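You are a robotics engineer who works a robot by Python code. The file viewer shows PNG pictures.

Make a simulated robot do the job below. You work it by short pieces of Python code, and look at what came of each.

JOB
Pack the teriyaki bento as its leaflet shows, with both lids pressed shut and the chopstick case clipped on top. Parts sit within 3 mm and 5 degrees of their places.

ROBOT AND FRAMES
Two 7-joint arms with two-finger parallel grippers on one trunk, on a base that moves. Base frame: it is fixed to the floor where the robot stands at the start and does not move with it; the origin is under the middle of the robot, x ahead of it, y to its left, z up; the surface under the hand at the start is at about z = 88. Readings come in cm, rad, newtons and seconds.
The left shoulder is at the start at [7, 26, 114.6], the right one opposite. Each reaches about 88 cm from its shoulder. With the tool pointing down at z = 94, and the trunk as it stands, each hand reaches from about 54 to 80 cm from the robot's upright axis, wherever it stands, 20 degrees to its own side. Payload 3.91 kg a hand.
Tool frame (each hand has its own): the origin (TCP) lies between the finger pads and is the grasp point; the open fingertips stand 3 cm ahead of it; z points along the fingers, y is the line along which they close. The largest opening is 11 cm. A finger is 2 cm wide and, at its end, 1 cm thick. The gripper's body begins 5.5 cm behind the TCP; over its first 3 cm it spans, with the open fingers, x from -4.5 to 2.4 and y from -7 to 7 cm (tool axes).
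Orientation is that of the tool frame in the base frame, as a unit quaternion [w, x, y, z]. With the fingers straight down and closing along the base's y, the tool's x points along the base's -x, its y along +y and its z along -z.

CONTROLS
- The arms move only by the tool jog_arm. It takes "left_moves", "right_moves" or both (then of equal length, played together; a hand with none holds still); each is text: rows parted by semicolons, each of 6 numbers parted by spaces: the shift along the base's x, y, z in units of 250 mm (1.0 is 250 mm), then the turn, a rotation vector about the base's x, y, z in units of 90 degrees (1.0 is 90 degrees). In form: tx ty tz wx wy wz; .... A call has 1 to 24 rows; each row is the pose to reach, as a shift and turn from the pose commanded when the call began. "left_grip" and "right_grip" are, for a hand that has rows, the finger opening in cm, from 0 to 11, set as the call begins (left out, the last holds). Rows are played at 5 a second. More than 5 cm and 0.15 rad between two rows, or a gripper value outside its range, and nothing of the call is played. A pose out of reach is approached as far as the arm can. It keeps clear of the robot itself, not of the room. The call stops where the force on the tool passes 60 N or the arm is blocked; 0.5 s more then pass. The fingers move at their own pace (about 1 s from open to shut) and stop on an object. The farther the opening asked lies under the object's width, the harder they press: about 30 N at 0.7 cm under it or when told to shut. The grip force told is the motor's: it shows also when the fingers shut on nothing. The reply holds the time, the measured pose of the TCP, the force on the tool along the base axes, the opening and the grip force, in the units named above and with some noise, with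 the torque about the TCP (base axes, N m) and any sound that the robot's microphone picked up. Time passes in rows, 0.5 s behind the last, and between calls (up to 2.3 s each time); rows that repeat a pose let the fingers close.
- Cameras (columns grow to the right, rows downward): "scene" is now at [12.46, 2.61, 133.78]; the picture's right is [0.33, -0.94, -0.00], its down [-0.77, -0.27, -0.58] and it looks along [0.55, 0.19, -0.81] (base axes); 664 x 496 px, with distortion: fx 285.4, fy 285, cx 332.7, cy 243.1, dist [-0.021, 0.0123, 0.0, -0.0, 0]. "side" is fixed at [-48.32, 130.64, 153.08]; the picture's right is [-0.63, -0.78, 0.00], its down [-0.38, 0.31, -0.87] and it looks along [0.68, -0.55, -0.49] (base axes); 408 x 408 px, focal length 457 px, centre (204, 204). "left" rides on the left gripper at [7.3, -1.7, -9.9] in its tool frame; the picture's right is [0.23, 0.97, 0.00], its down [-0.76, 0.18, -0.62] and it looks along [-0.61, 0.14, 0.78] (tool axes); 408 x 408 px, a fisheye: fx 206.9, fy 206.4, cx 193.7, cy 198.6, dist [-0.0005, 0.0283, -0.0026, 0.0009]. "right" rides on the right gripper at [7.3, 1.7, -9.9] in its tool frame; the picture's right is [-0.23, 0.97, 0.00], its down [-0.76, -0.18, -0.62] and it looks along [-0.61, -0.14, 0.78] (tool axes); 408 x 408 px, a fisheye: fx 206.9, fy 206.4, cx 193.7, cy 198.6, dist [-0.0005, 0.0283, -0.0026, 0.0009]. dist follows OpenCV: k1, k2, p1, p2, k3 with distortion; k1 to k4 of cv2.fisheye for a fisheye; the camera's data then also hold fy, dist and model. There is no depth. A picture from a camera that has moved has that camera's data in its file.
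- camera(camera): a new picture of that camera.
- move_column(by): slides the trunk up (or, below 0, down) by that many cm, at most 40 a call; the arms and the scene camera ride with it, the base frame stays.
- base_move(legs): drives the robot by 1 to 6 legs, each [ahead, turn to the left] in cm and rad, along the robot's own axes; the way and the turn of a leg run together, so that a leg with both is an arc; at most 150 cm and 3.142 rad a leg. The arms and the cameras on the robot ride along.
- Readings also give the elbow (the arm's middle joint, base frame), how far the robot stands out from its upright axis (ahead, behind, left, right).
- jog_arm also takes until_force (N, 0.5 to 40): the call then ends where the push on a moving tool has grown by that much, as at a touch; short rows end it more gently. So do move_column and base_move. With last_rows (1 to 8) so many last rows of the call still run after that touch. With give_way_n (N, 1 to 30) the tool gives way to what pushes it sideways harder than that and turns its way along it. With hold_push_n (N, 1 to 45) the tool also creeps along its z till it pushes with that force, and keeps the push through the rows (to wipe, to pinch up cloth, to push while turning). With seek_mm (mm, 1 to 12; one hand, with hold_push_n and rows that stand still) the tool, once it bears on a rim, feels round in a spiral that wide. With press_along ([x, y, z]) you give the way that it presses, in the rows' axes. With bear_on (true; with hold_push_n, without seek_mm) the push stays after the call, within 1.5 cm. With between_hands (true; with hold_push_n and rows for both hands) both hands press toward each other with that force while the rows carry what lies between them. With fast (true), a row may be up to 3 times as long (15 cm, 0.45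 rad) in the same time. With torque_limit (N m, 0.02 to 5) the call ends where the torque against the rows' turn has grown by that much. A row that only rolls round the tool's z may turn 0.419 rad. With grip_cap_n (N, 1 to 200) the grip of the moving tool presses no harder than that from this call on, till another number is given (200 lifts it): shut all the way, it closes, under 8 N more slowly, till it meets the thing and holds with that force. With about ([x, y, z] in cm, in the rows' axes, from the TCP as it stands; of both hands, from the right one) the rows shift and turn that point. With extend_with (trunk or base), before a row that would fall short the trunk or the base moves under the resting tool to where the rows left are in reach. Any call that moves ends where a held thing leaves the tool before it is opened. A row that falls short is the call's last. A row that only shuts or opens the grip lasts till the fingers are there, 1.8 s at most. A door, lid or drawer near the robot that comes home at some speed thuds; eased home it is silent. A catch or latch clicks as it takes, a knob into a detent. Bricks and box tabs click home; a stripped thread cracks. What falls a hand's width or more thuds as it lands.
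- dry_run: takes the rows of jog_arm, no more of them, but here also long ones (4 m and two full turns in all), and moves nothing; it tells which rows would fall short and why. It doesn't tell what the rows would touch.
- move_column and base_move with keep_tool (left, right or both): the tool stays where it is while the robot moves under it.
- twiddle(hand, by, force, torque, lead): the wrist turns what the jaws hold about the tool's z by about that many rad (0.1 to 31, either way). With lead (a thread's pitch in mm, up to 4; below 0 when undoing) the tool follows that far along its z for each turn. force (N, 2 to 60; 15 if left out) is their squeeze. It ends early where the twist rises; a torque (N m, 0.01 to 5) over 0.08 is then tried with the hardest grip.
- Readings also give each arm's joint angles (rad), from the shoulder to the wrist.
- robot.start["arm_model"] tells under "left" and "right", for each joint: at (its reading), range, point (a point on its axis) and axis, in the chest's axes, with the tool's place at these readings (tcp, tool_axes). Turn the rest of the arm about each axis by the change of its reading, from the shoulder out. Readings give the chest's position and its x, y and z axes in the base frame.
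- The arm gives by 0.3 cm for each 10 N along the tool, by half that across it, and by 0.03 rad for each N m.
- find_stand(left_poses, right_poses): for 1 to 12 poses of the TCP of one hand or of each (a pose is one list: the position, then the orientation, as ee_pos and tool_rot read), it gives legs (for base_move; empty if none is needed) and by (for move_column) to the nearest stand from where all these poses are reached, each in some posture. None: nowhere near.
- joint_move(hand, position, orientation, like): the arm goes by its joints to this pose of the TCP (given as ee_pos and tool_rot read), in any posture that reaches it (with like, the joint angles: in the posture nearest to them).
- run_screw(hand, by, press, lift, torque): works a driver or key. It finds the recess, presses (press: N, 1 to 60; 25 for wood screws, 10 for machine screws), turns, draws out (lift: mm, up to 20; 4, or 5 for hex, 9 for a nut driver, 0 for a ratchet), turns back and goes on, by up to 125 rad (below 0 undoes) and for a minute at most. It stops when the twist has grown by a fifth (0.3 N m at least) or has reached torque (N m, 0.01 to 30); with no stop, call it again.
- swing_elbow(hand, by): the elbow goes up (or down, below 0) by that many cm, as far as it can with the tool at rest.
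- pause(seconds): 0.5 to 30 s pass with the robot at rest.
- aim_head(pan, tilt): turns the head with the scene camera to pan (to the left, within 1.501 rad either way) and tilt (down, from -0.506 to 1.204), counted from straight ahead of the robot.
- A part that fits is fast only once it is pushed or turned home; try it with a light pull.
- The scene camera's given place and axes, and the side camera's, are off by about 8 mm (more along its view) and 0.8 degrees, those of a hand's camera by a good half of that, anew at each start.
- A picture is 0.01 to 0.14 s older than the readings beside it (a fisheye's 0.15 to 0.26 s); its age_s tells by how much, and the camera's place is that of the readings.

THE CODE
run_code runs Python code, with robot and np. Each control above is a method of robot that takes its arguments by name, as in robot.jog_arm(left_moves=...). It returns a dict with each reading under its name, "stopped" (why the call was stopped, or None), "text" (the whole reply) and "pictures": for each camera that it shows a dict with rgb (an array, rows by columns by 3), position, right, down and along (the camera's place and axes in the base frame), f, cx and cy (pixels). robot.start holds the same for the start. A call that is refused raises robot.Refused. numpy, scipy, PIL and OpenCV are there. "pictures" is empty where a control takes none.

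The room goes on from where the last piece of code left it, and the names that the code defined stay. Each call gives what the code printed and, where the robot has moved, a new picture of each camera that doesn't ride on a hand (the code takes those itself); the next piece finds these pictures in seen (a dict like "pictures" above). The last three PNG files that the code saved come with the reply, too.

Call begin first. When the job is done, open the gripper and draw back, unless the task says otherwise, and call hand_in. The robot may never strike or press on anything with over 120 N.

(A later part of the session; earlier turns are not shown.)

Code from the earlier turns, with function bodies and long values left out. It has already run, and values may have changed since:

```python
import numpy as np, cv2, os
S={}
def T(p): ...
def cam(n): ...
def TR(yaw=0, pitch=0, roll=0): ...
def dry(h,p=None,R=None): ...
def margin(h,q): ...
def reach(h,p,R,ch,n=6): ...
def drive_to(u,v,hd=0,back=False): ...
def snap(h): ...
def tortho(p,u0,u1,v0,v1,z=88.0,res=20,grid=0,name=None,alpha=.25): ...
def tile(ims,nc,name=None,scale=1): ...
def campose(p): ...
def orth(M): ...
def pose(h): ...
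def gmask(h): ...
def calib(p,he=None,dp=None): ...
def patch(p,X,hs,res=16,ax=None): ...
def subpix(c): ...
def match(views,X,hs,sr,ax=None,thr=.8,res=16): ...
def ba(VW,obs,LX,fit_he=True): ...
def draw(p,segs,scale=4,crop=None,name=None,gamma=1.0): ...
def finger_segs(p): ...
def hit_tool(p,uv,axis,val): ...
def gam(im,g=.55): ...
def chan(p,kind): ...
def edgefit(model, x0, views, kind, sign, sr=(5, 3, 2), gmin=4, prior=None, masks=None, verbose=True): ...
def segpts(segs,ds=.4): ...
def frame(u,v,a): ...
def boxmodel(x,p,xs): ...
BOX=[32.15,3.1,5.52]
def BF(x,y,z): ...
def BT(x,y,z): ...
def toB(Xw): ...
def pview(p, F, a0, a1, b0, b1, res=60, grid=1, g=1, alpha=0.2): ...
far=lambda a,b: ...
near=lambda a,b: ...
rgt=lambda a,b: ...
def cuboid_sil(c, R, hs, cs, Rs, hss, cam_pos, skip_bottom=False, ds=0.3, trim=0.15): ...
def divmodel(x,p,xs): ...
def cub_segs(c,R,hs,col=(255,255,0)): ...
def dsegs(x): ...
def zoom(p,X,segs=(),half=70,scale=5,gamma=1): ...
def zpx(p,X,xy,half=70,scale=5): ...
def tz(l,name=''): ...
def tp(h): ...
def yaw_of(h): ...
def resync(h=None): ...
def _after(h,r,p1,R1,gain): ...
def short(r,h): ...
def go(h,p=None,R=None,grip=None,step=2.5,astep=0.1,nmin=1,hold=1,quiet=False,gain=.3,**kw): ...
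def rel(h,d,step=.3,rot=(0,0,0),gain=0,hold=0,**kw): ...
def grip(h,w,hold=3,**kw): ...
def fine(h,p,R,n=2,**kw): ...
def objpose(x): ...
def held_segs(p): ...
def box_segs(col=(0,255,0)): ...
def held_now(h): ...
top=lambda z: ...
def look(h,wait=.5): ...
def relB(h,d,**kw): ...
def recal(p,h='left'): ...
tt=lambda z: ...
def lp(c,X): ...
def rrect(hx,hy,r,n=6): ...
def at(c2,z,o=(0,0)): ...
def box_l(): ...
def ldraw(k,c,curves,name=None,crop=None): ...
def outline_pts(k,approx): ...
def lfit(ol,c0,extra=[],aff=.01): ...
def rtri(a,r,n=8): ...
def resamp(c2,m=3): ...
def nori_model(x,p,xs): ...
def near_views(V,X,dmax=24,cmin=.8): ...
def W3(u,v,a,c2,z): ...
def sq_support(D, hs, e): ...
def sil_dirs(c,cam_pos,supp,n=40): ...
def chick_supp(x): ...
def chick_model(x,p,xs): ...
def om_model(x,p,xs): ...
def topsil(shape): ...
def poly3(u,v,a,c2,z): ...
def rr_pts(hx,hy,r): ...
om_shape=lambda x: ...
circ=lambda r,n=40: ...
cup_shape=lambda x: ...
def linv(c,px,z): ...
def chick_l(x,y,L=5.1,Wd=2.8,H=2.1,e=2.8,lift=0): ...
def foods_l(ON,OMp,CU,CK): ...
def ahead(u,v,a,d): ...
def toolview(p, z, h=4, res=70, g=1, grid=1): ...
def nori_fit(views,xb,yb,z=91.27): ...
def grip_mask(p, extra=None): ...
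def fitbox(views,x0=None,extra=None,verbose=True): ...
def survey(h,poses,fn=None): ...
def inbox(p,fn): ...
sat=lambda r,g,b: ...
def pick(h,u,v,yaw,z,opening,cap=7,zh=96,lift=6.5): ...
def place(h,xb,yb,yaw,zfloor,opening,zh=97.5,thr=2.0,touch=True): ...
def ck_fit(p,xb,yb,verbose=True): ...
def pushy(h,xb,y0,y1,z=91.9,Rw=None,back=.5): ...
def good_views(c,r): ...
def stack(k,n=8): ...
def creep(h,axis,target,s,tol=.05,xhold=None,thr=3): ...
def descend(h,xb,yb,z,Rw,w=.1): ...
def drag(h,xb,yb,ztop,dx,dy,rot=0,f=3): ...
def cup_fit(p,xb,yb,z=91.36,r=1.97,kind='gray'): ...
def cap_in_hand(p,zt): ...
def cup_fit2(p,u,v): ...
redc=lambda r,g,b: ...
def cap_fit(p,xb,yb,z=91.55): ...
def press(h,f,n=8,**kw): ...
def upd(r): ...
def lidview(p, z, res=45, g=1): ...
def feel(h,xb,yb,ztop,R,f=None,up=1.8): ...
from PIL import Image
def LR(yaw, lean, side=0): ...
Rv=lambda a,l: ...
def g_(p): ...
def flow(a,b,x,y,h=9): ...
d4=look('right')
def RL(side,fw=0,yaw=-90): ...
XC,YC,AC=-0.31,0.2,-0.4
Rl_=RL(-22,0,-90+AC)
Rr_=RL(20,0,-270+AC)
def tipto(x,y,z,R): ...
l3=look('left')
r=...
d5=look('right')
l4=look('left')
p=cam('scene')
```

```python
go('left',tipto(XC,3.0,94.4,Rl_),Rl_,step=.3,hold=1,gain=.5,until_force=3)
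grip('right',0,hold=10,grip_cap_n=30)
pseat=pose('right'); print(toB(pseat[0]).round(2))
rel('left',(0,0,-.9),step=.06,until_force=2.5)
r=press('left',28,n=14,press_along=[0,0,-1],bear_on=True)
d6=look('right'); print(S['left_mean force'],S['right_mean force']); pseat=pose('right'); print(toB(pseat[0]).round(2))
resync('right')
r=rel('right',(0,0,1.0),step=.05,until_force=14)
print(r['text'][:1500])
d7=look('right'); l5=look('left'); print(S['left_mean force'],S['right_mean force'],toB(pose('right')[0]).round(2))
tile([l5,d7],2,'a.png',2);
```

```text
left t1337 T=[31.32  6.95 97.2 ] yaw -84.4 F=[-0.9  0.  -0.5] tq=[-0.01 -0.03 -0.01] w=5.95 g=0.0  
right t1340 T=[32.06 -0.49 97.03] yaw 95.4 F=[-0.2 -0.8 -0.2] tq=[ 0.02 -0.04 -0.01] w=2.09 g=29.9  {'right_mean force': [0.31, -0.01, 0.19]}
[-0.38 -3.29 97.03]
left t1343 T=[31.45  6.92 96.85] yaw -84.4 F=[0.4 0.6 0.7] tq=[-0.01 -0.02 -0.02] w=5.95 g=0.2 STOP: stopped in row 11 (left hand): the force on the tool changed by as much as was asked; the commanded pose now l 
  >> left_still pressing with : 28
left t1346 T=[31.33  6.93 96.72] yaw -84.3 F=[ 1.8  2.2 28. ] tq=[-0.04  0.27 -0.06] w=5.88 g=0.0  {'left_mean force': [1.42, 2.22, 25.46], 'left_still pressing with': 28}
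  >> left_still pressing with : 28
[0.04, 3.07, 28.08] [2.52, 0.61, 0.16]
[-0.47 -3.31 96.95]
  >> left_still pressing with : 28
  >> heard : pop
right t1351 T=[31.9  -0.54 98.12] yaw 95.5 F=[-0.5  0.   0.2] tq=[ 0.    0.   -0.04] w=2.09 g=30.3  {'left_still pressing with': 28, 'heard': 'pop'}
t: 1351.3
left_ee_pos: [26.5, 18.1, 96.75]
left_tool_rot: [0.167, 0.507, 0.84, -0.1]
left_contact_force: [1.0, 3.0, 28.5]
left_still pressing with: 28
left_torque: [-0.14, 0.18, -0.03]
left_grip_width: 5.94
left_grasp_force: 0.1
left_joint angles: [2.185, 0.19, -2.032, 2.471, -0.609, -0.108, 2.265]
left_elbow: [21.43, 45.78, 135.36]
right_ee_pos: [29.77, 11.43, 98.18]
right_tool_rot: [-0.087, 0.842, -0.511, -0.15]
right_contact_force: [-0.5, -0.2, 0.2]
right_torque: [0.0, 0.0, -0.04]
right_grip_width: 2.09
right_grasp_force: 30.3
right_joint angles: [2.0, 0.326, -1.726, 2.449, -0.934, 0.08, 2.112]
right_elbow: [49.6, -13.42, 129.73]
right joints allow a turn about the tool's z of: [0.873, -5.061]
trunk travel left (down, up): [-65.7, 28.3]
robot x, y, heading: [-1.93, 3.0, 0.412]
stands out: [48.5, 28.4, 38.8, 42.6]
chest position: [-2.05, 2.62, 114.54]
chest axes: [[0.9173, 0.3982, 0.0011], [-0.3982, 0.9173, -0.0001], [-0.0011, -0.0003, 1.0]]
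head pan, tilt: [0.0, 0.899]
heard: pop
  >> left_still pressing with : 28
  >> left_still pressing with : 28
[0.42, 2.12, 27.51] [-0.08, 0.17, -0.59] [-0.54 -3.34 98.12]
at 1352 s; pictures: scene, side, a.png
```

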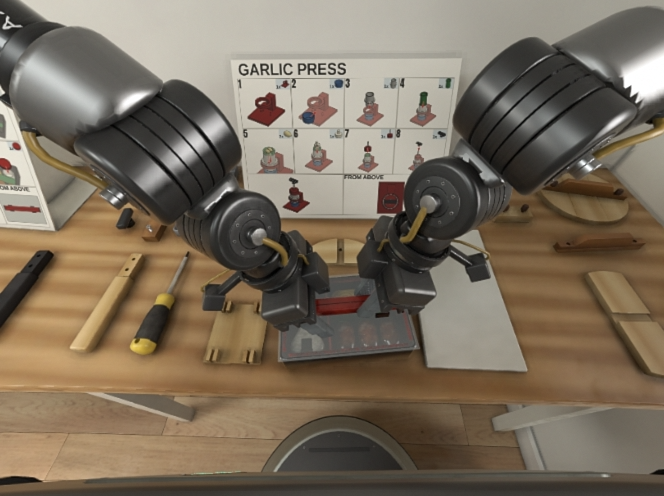

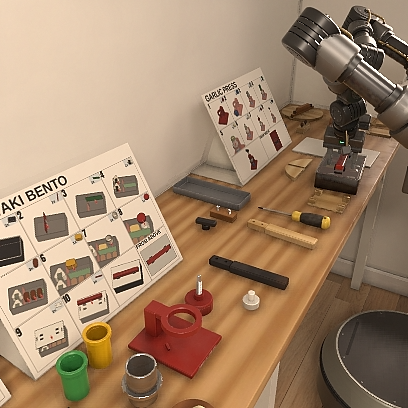

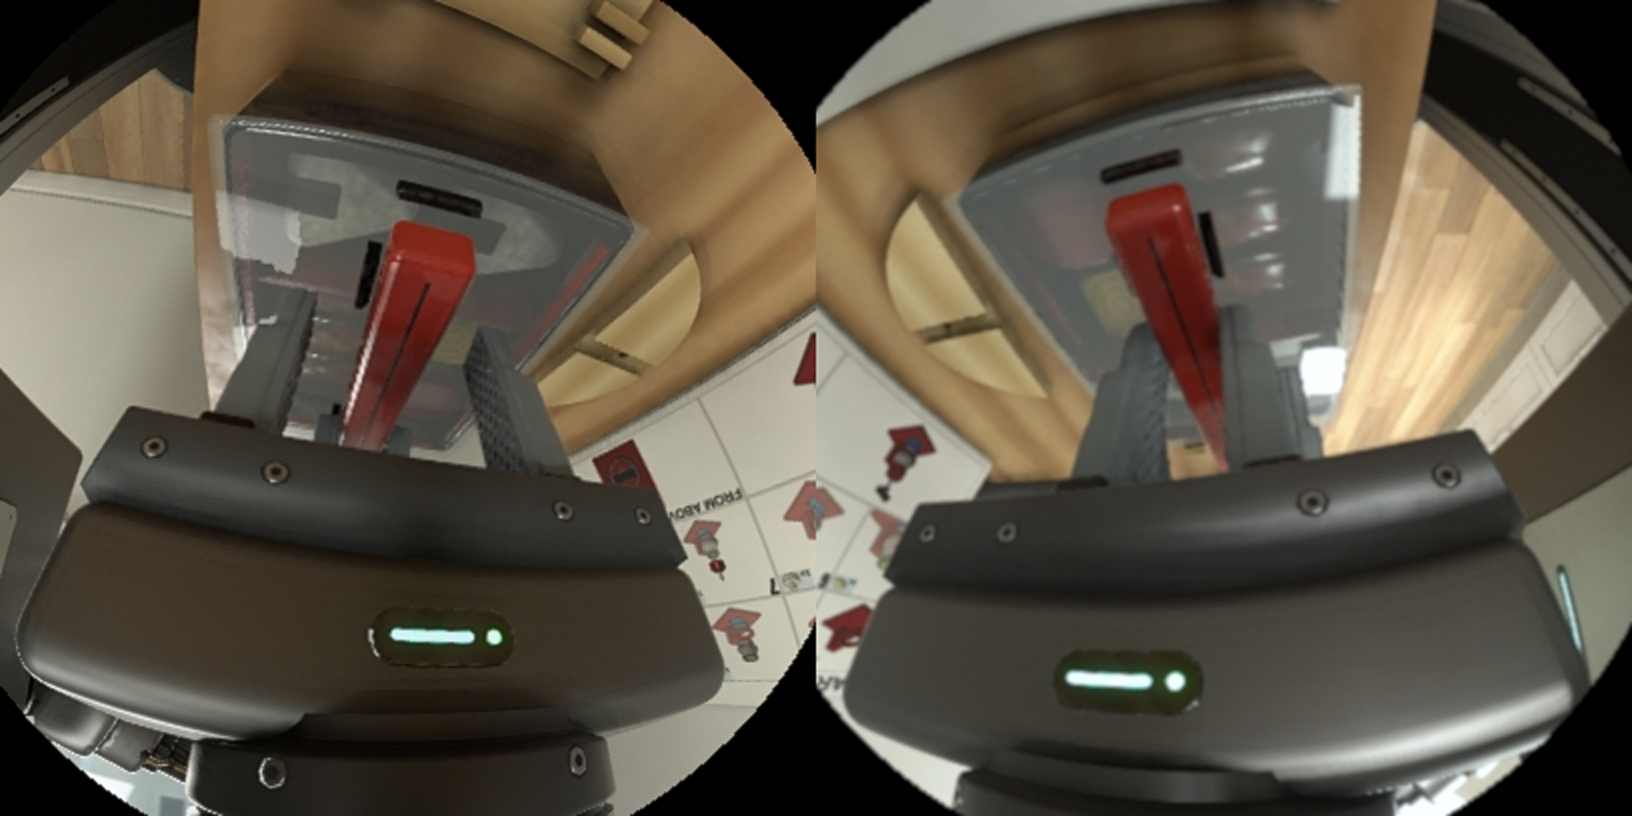

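```python
rel('right',(0,0,.6),step=.15,hold=1,quiet=True)
press('left',3,n=10,press_along=[0,0,-1])
rel('left',(0,0,1.2),step=.15,hold=3)
upd(robot.pause(seconds=1.5))
d8=look('right'); l6=look('left')
print(toB(pose('right')[0]).round(2),toB(d8['position']).round(2),toB(l6['position']).round(2))
tile([l6,d8],2,'a.png',2);
tile([pview(d8,top(94.5),10.5,-10.5,3,-3,res=80,g=.8),pview(l6,top(94.5),10.5,-10.5,3,-3,res=80,g=.8)],1,'b.png');
```

```text
>> left_still pressing with : 28
left t1356 T=[31.3   6.85 96.74] yaw -84.3 F=[-1.  -0.7  2.7] tq=[-0.02  0.12 -0.01] w=5.96 g=0.0  {'left_mean force': [0.47, 0.08, 5.58]}
left t1358 T=[31.25  6.97 97.88] yaw -84.4 F=[-0.5  0.7  0.8] tq=[0.01 0.03 0.02] w=5.96 g=0.0  {'left_mean force': [-0.05, -0.12, -0.07]}
[-0.22 -3.41 98.59] [ -2.34 -13.55 105.5 ] [ -2.28  14.96 104.92]
at 1361 s; pictures: scene, side, a.png, b.png
```

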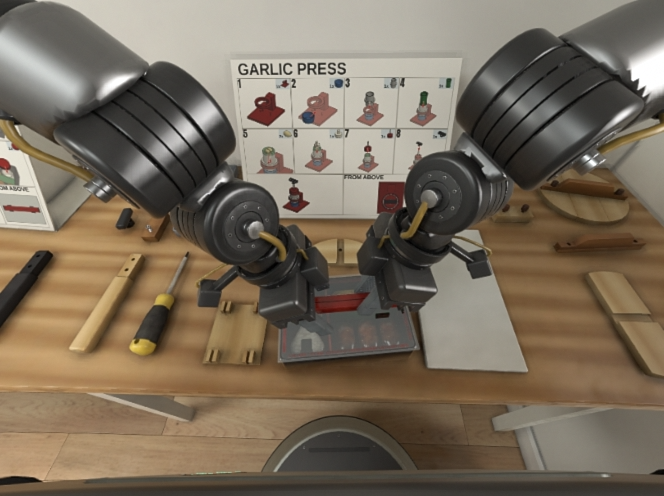

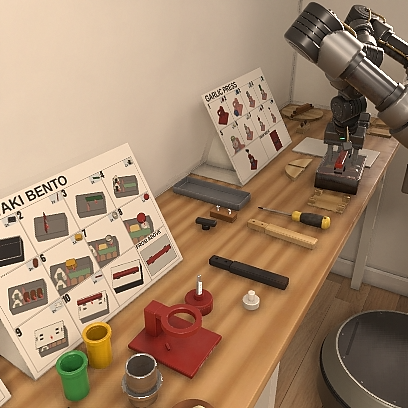

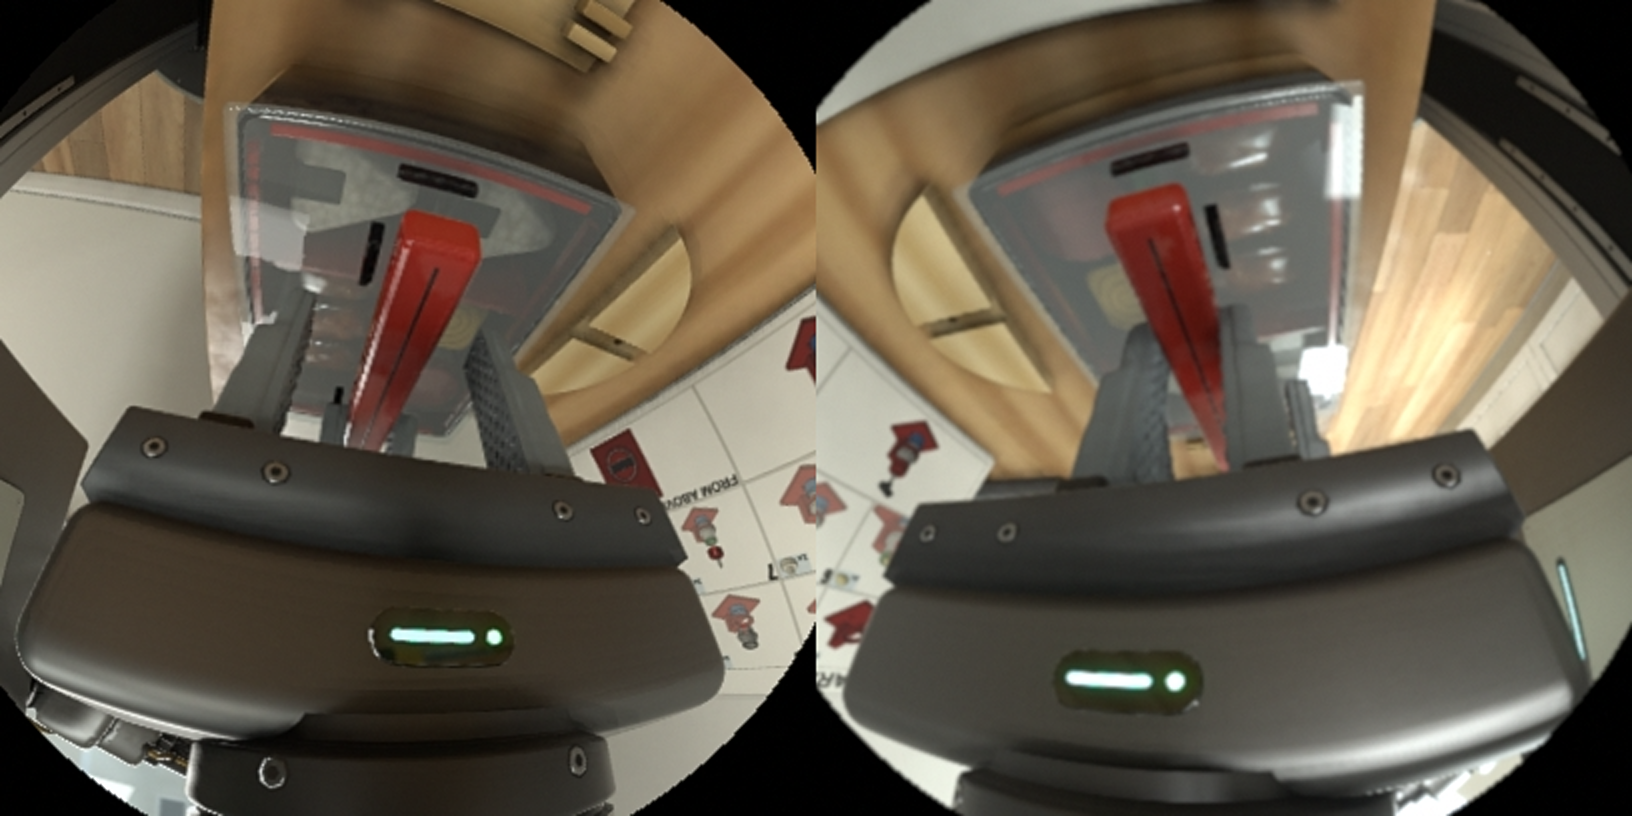

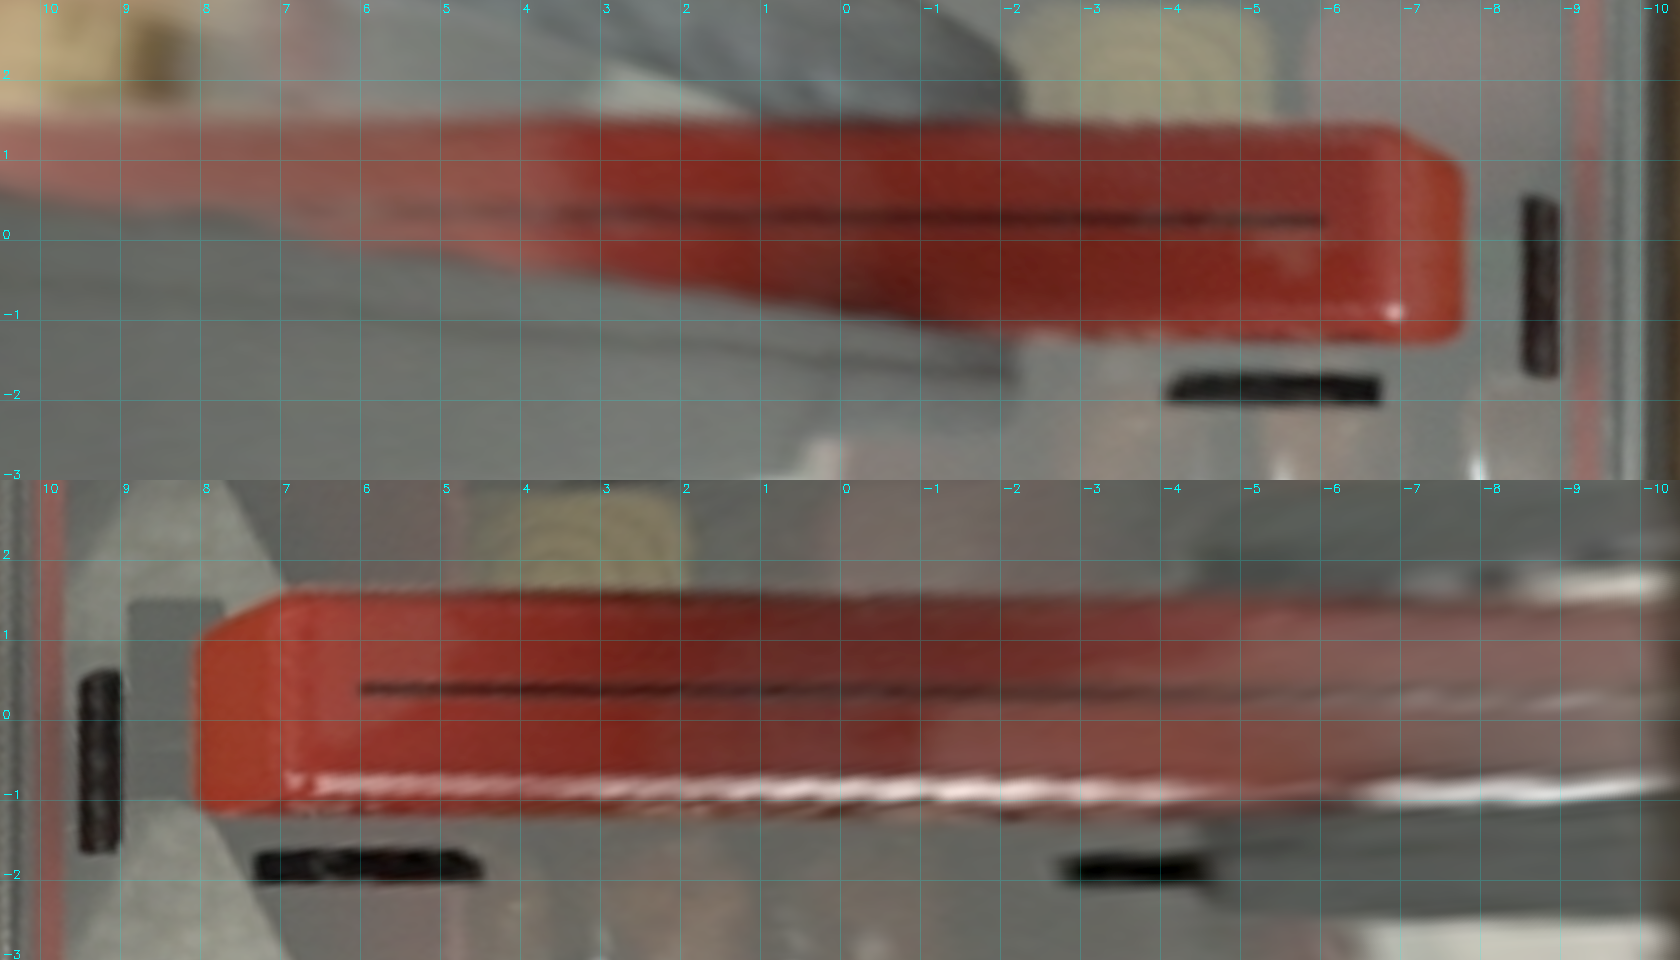

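```python
tg=toB(pseat[0]); Rs=pseat[1]
for i in range(4):
    go('right',BT(-0.48,-3.31,98.15),Rs,step=.1,hold=3,gain=.6,until_force=3,quiet=True)
    b=toB(pose('right')[0]); print(b.round(2))
    if abs(b[0]+.48)<.05 and abs(b[1]+3.31)<.06: break
d9=look('right'); l7=look('left')
print(toB(d9['position']).round(2),toB(l7['position']).round(2))
tile([pview(d9,top(94.5),10.5,-10.5,3,-3,res=80,g=.8),pview(l7,top(94.5),10.5,-10.5,3,-3,res=80,g=.8)],1,'b.png');
```

```text
[-0.41 -3.38 98.24]
[-0.45 -3.38 98.22]
[-0.51 -3.31 98.19]
[ -2.63 -13.45 105.09] [ -2.28  14.96 104.92]
at 1366 s; pictures: scene, side, b.png
```

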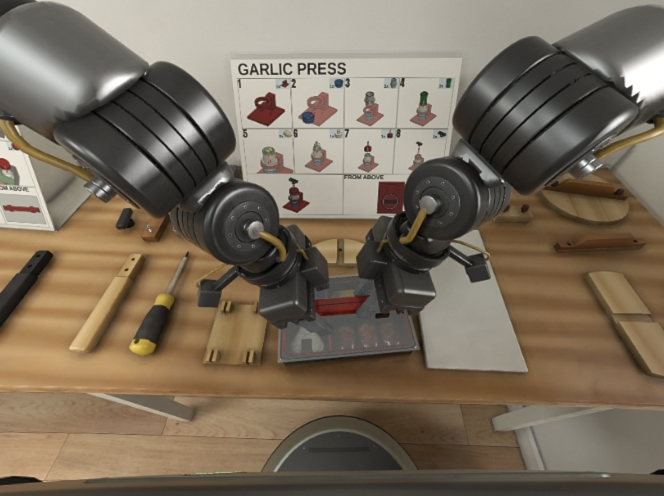

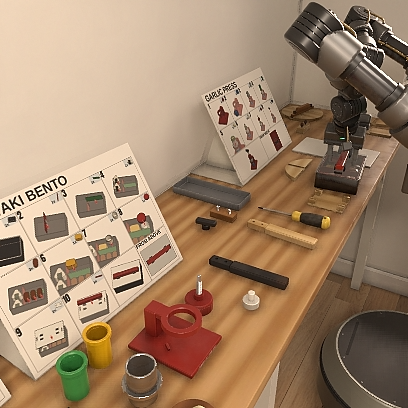

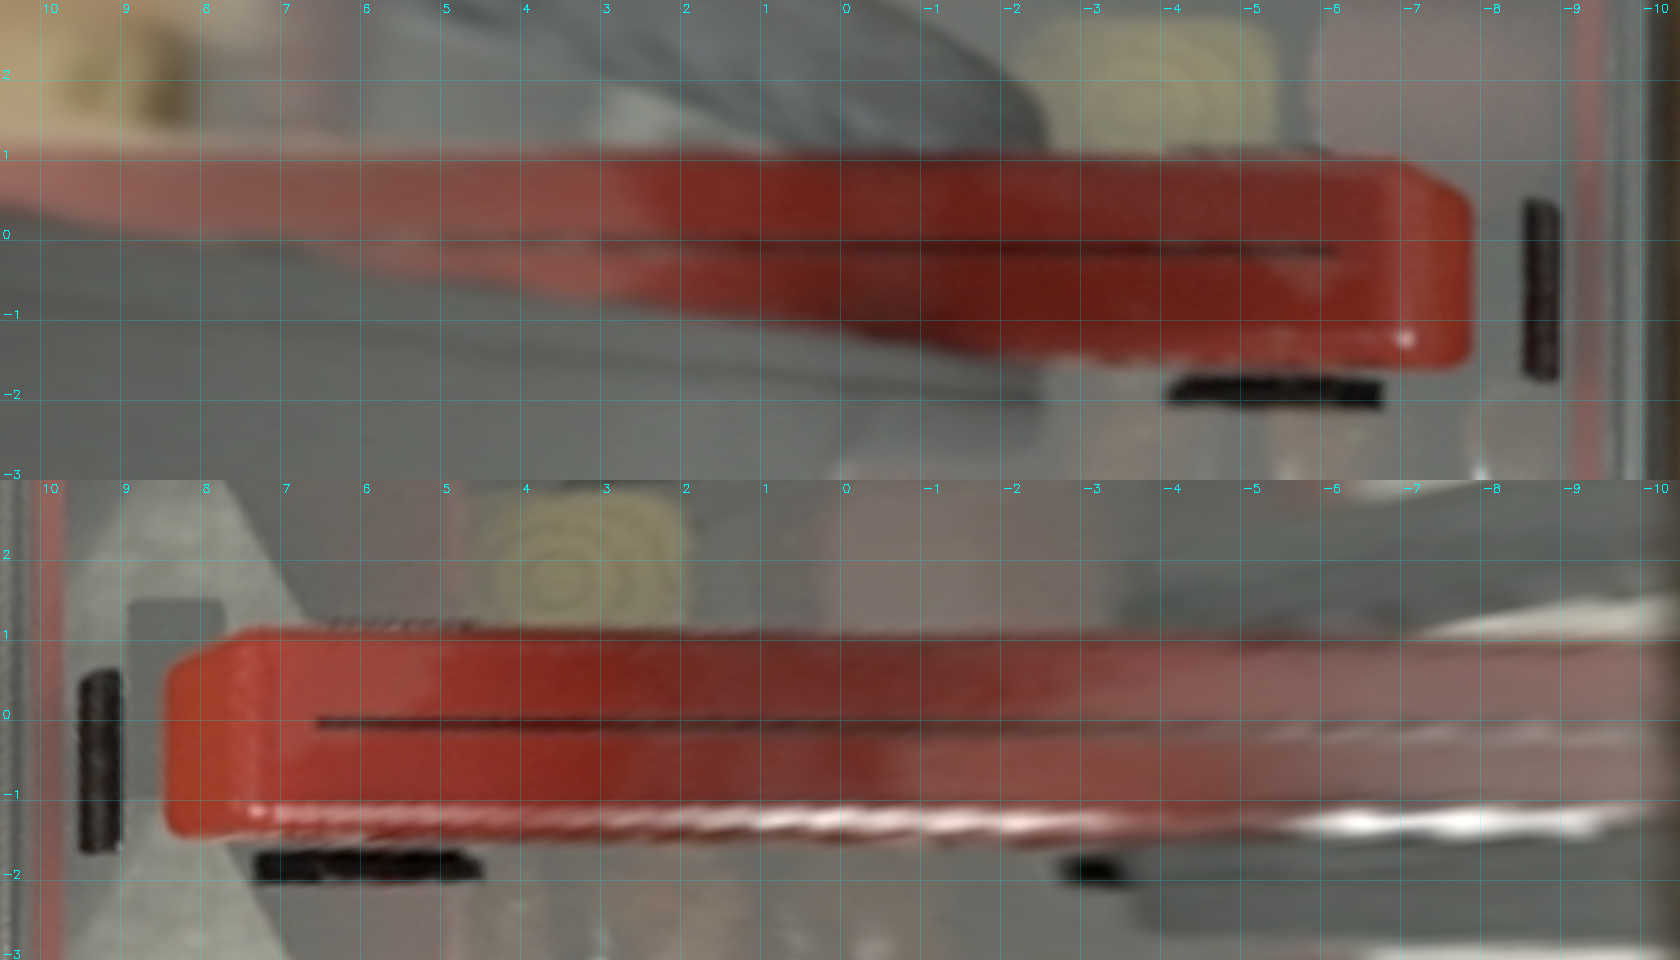

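```python
r=go('right',BT(-0.5,-3.31,96.85),Rs,step=.06,hold=1,gain=0,until_force=4)
print(toB(pose('right')[0]).round(2))
d10=look('right'); l8=look('left'); print(S['right_mean force'],T(S['right_torque']).round(2))
tile([l8,d10],2,'a.png',2);
tile([pview(d10,top(94.5),10.5,-10.5,3,-3,res=80,g=.8),pview(l8,top(94.5),10.5,-10.5,3,-3,res=80,g=.8)],1,'b.png');
```

```text
right t1371 T=[31.93 -0.38 97.16] yaw 95.4 F=[ 1.  -0.1  0.6] tq=[ 0.22 -0.   -0.01] w=2.09 g=30.6 STOP: stopped in row 22 (right hand): the force on the tool changed by as much as was asked; the commanded pose now  
[-0.5  -3.17 97.16]
[0.04, -0.3, 1.49] [0.15 0.05 0.  ]
at 1372 s; pictures: scene, side, a.png, b.png
```

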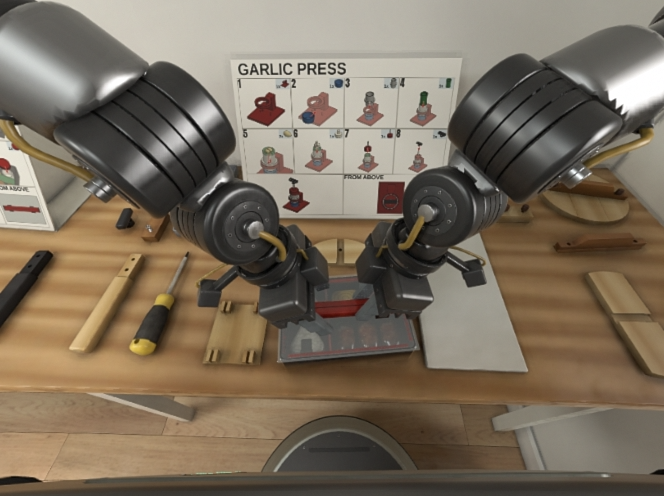

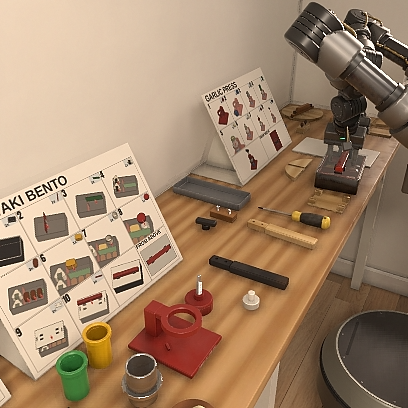

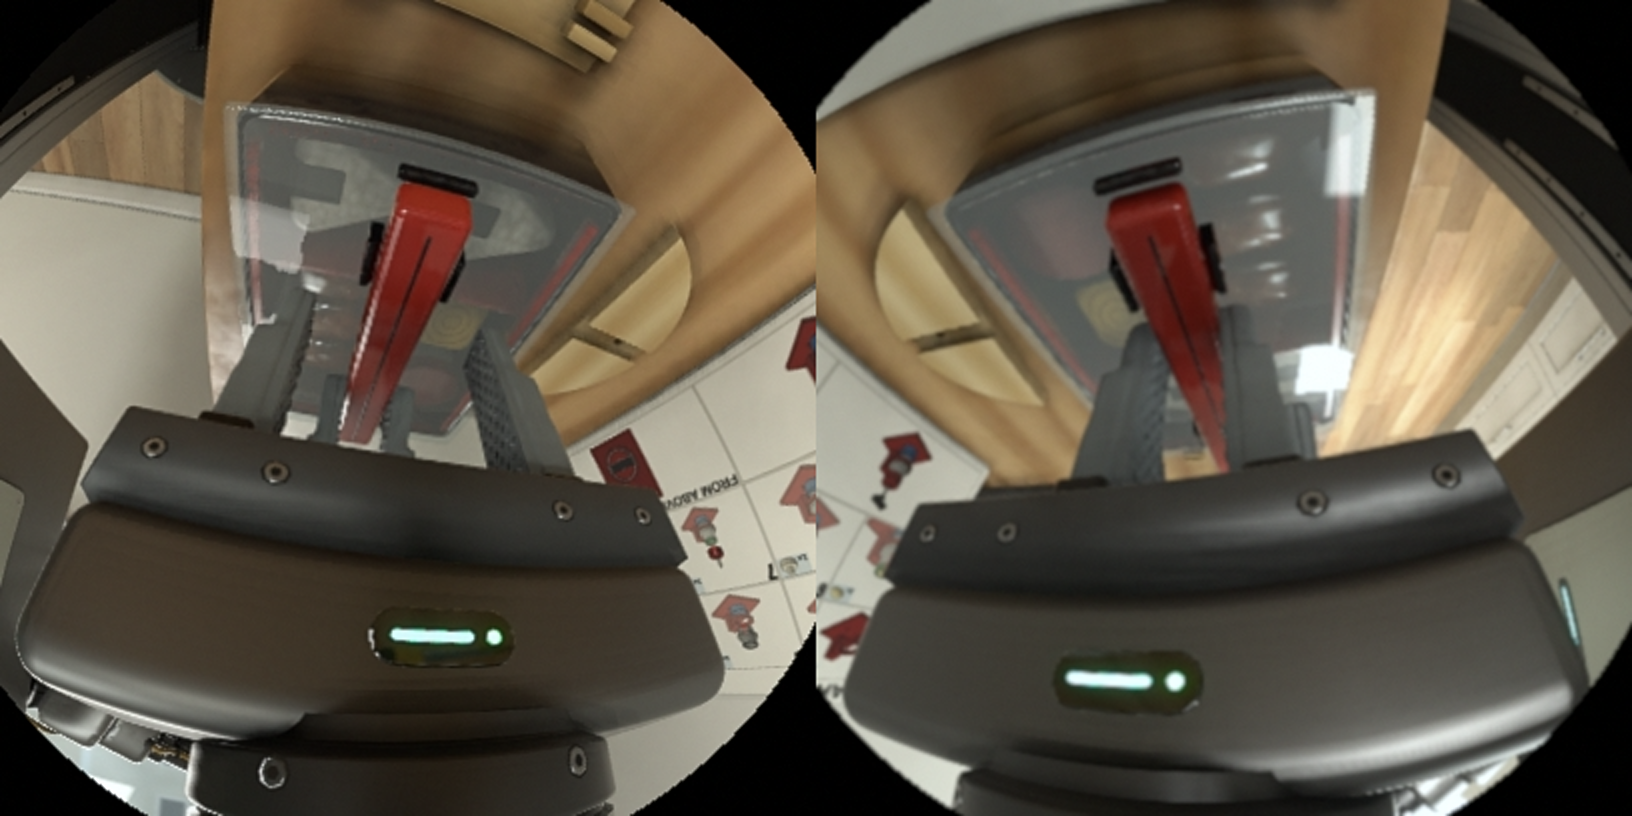

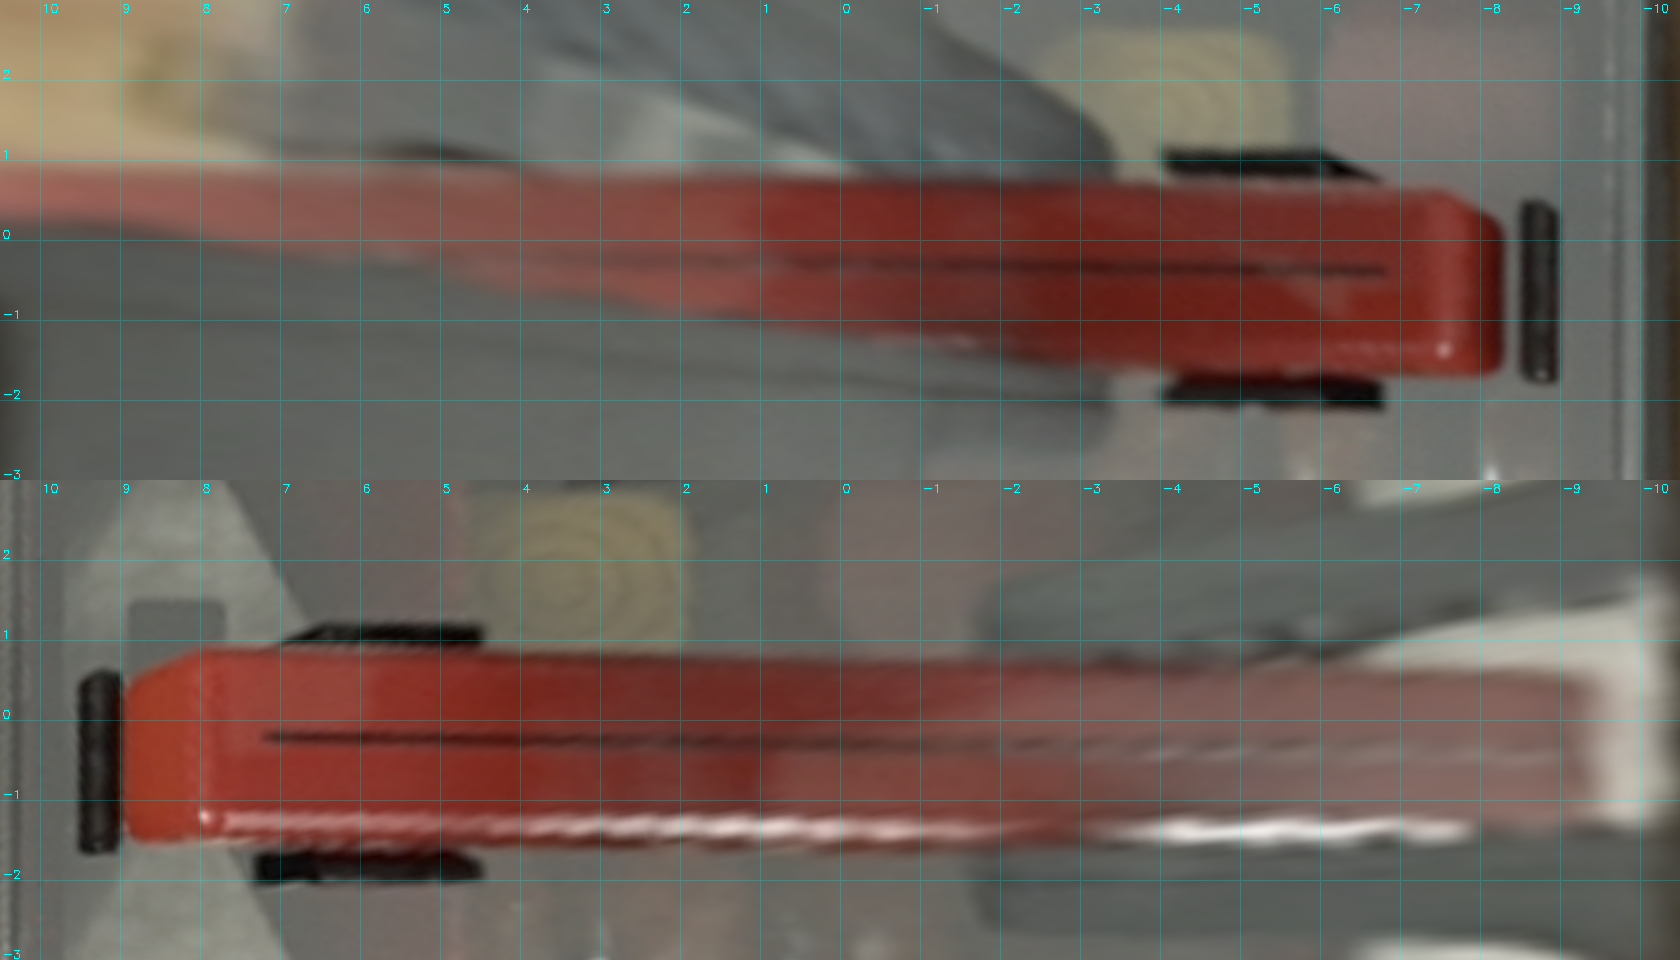

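```python
go('right',BT(-0.49,-3.35,97.18),Rs,step=.04,hold=3,gain=.6,until_force=4)
print(toB(pose('right')[0]).round(2),T(S['right_torque']).round(2))
r=rel('right',(0,0,-.5),step=.04,until_force=4)
print(toB(pose('right')[0]).round(2))
d11=look('right'); l9=look('left'); print(S['right_mean force'],T(S['right_torque']).round(2))
tile([pview(d11,top(94.5),10.5,-10.5,3,-3,res=80,g=.8),pview(l9,top(94.5),10.5,-10.5,3,-3,res=80,g=.8)],1,'b.png');
```

```text
right t1374 T=[31.93 -0.49 97.31] yaw 95.5 F=[0.4 0.4 2.5] tq=[ 0.35 -0.01 -0.02] w=2.09 g=29.6  {'right_mean force': [0.08, 1.21, 2.37]}
[-0.51 -3.29 97.31] [ 0.35 -0.01 -0.02]
  >> heard : snap
right t1376 T=[31.95 -0.59 97.04] yaw 95.5 F=[-0.8  0.7  0.8] tq=[ 0.01 -0.01  0.03] w=2.09 g=29.6 STOP: stopped in row 10 (right hand): the force on the tool changed by as much as was asked; the commanded pose now  {'heard': 'snap'}
[-0.5  -3.39 97.04]
[-0.44, 0.1, 0.42] [0.01 0.01 0.01]
at 1377 s; pictures: scene, side, b.png
```

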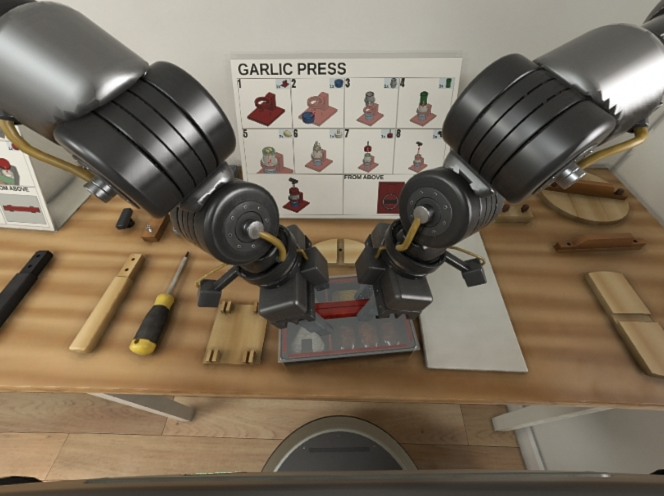

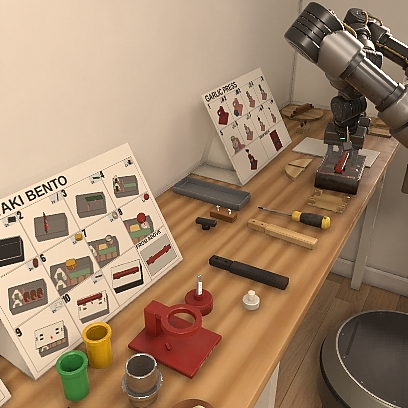

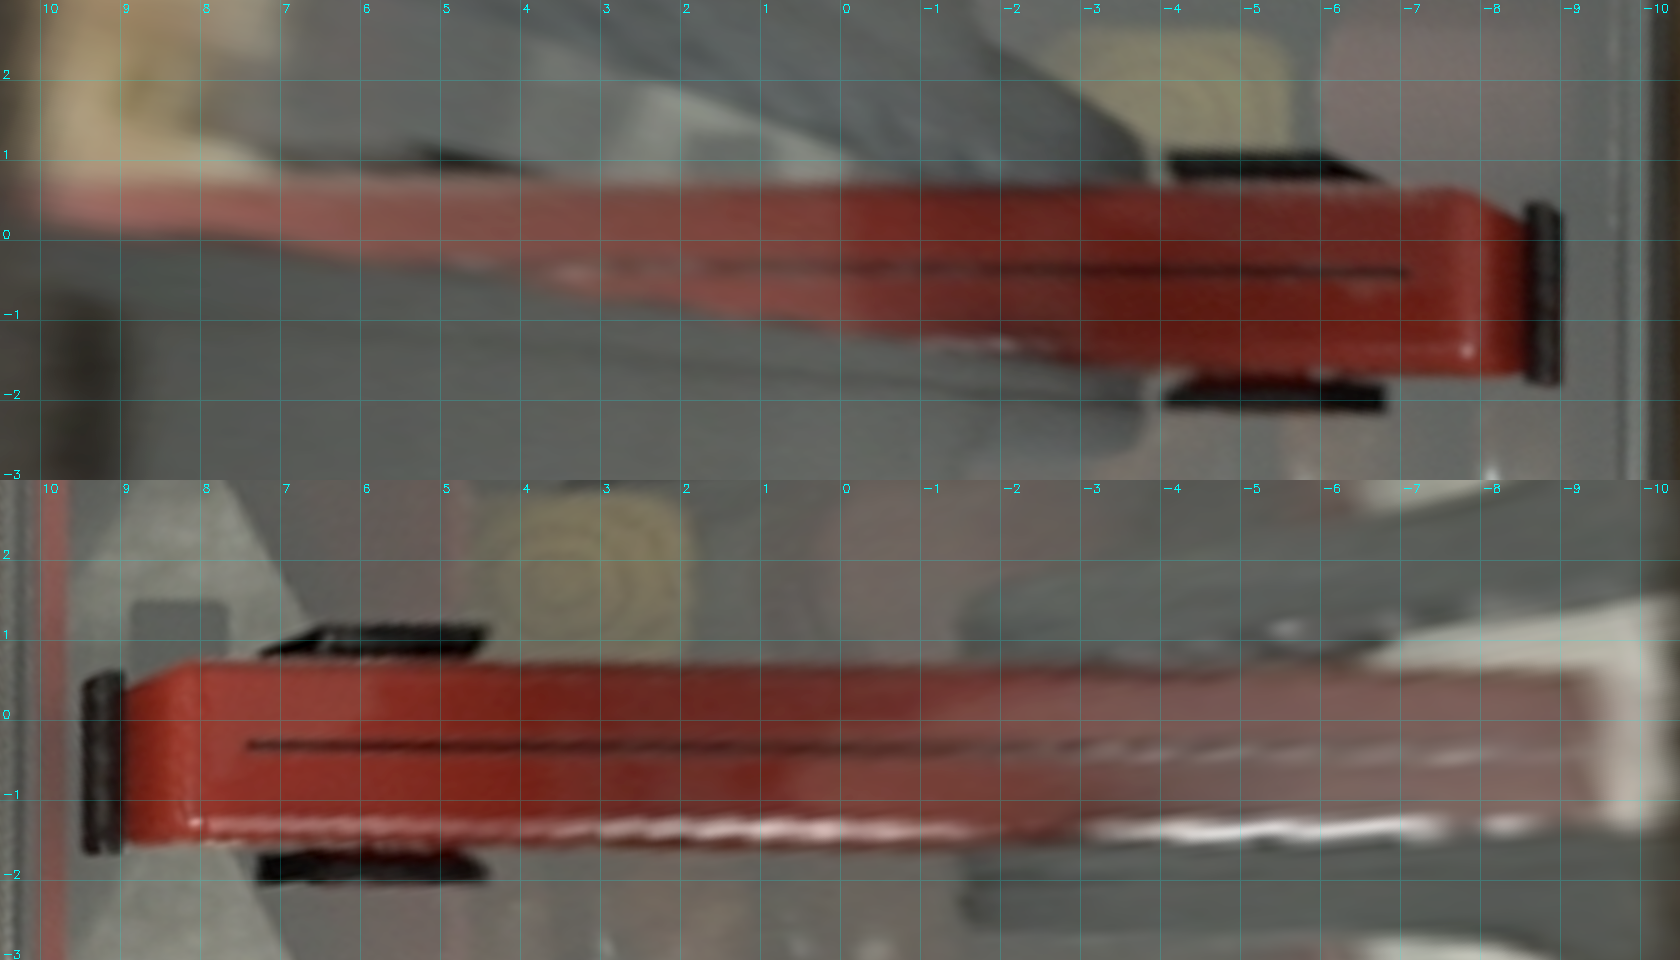

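```python
resync('right')
grip('right',4.5,hold=6)
rel('right',(0,0,4),step=.5,quiet=True)
rel('left',(0,0,4),step=.5,quiet=True)
go('left',[37,15,106],RL(-8,0),step=1.5,quiet=True)
go('left',[38,28,108],TR(BOX[2]-90),step=2,grip=11)
Rb=TR(BOX[2]-270-.4)
go('right',BT(-0.5,-4,101.5),Rb,step=1,quiet=True)
for yb in (-5.3,5.7):
    feel('right',-0.5,yb,95.15,Rb,f=15)
go('right',BT(-0.5,-1,102),Rb,grip=11,step=1.5,hold=4)
d12=look('right')
tile([pview(d12,top(95.15),10.5,-10.5,7,-7,res=60,g=.8),pview(d12,top(91.0),10.5,-10.5,7,-7,res=60,g=.8)],1,'b.png');
```

```text
right t1379 T=[31.98 -0.61 97.01] yaw 95.5 F=[ 0.6 -0.1  0.7] tq=[ 0.02 -0.01  0.01] w=4.50 g=0.1  {'right_mean force': [-0.05, -0.13, 0.12]}
left t1388 T=[ 38.11  27.96 107.96] yaw -84.3 F=[0.1 0.6 0.1] tq=[ 0.01 -0.02  0.02] w=11.01 g=0.0  
right t1394 T=[32.27 -2.44 98.23] yaw 95.6 F=[-0.7  0.2  0.3] tq=[0.01 0.04 0.01] w=0.00 g=18.3 STOP: stopped in row 10 (right hand): the force on the tool changed by as much as was asked; the commanded pose now  
right t1397 T=[32.29 -2.39 98.15] yaw 95.5 F=[ 0.5 -2.5 14.7] tq=[-0.09  0.07  0.03] w=0.00 g=18.2  {'right_mean force': [0.49, -1.35, 14.2]}
right t1398 T=[32.3  -2.38 98.14] yaw 95.6 F=[-0.1 -0.4  3. ] tq=[-0.01  0.03  0.  ] w=0.00 g=18.0  {'right_mean force': [-0.1, -0.13, 3.66]}
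after press 95.14
felt -0.5 -5.3 95.23
right t1406 T=[31.01  8.36 98.3 ] yaw 95.5 F=[-0.4  0.4  0. ] tq=[-0.04 -0.    0.02] w=0.00 g=18.9 STOP: stopped in row 10 (right hand): the force on the tool changed by as much as was asked; the commanded pose now  
right t1408 T=[30.95  8.36 98.24] yaw 95.5 F=[ 0.7 -1.8 13.9] tq=[-0.1   0.01 -0.02] w=0.00 g=17.7  {'right_mean force': [0.49, -1.44, 14.2]}
right t1410 T=[31.05  8.33 98.22] yaw 95.5 F=[-0.1  0.   3.6] tq=[ 0.01 -0.04  0.02] w=0.00 g=18.6  {'right_mean force': [-0.18, -0.47, 3.7]}
after press 95.22
felt -0.5 5.7 95.3
right t1413 T=[ 31.63   1.8  101.82] yaw 95.6 F=[-0.4  0.1 -0.1] tq=[-0.   -0.01 -0.05] w=10.99 g=0.0  {'right_mean force': [-0.07, -0.06, -0.25]}
at 1414 s; pictures: scene, side, b.png
```

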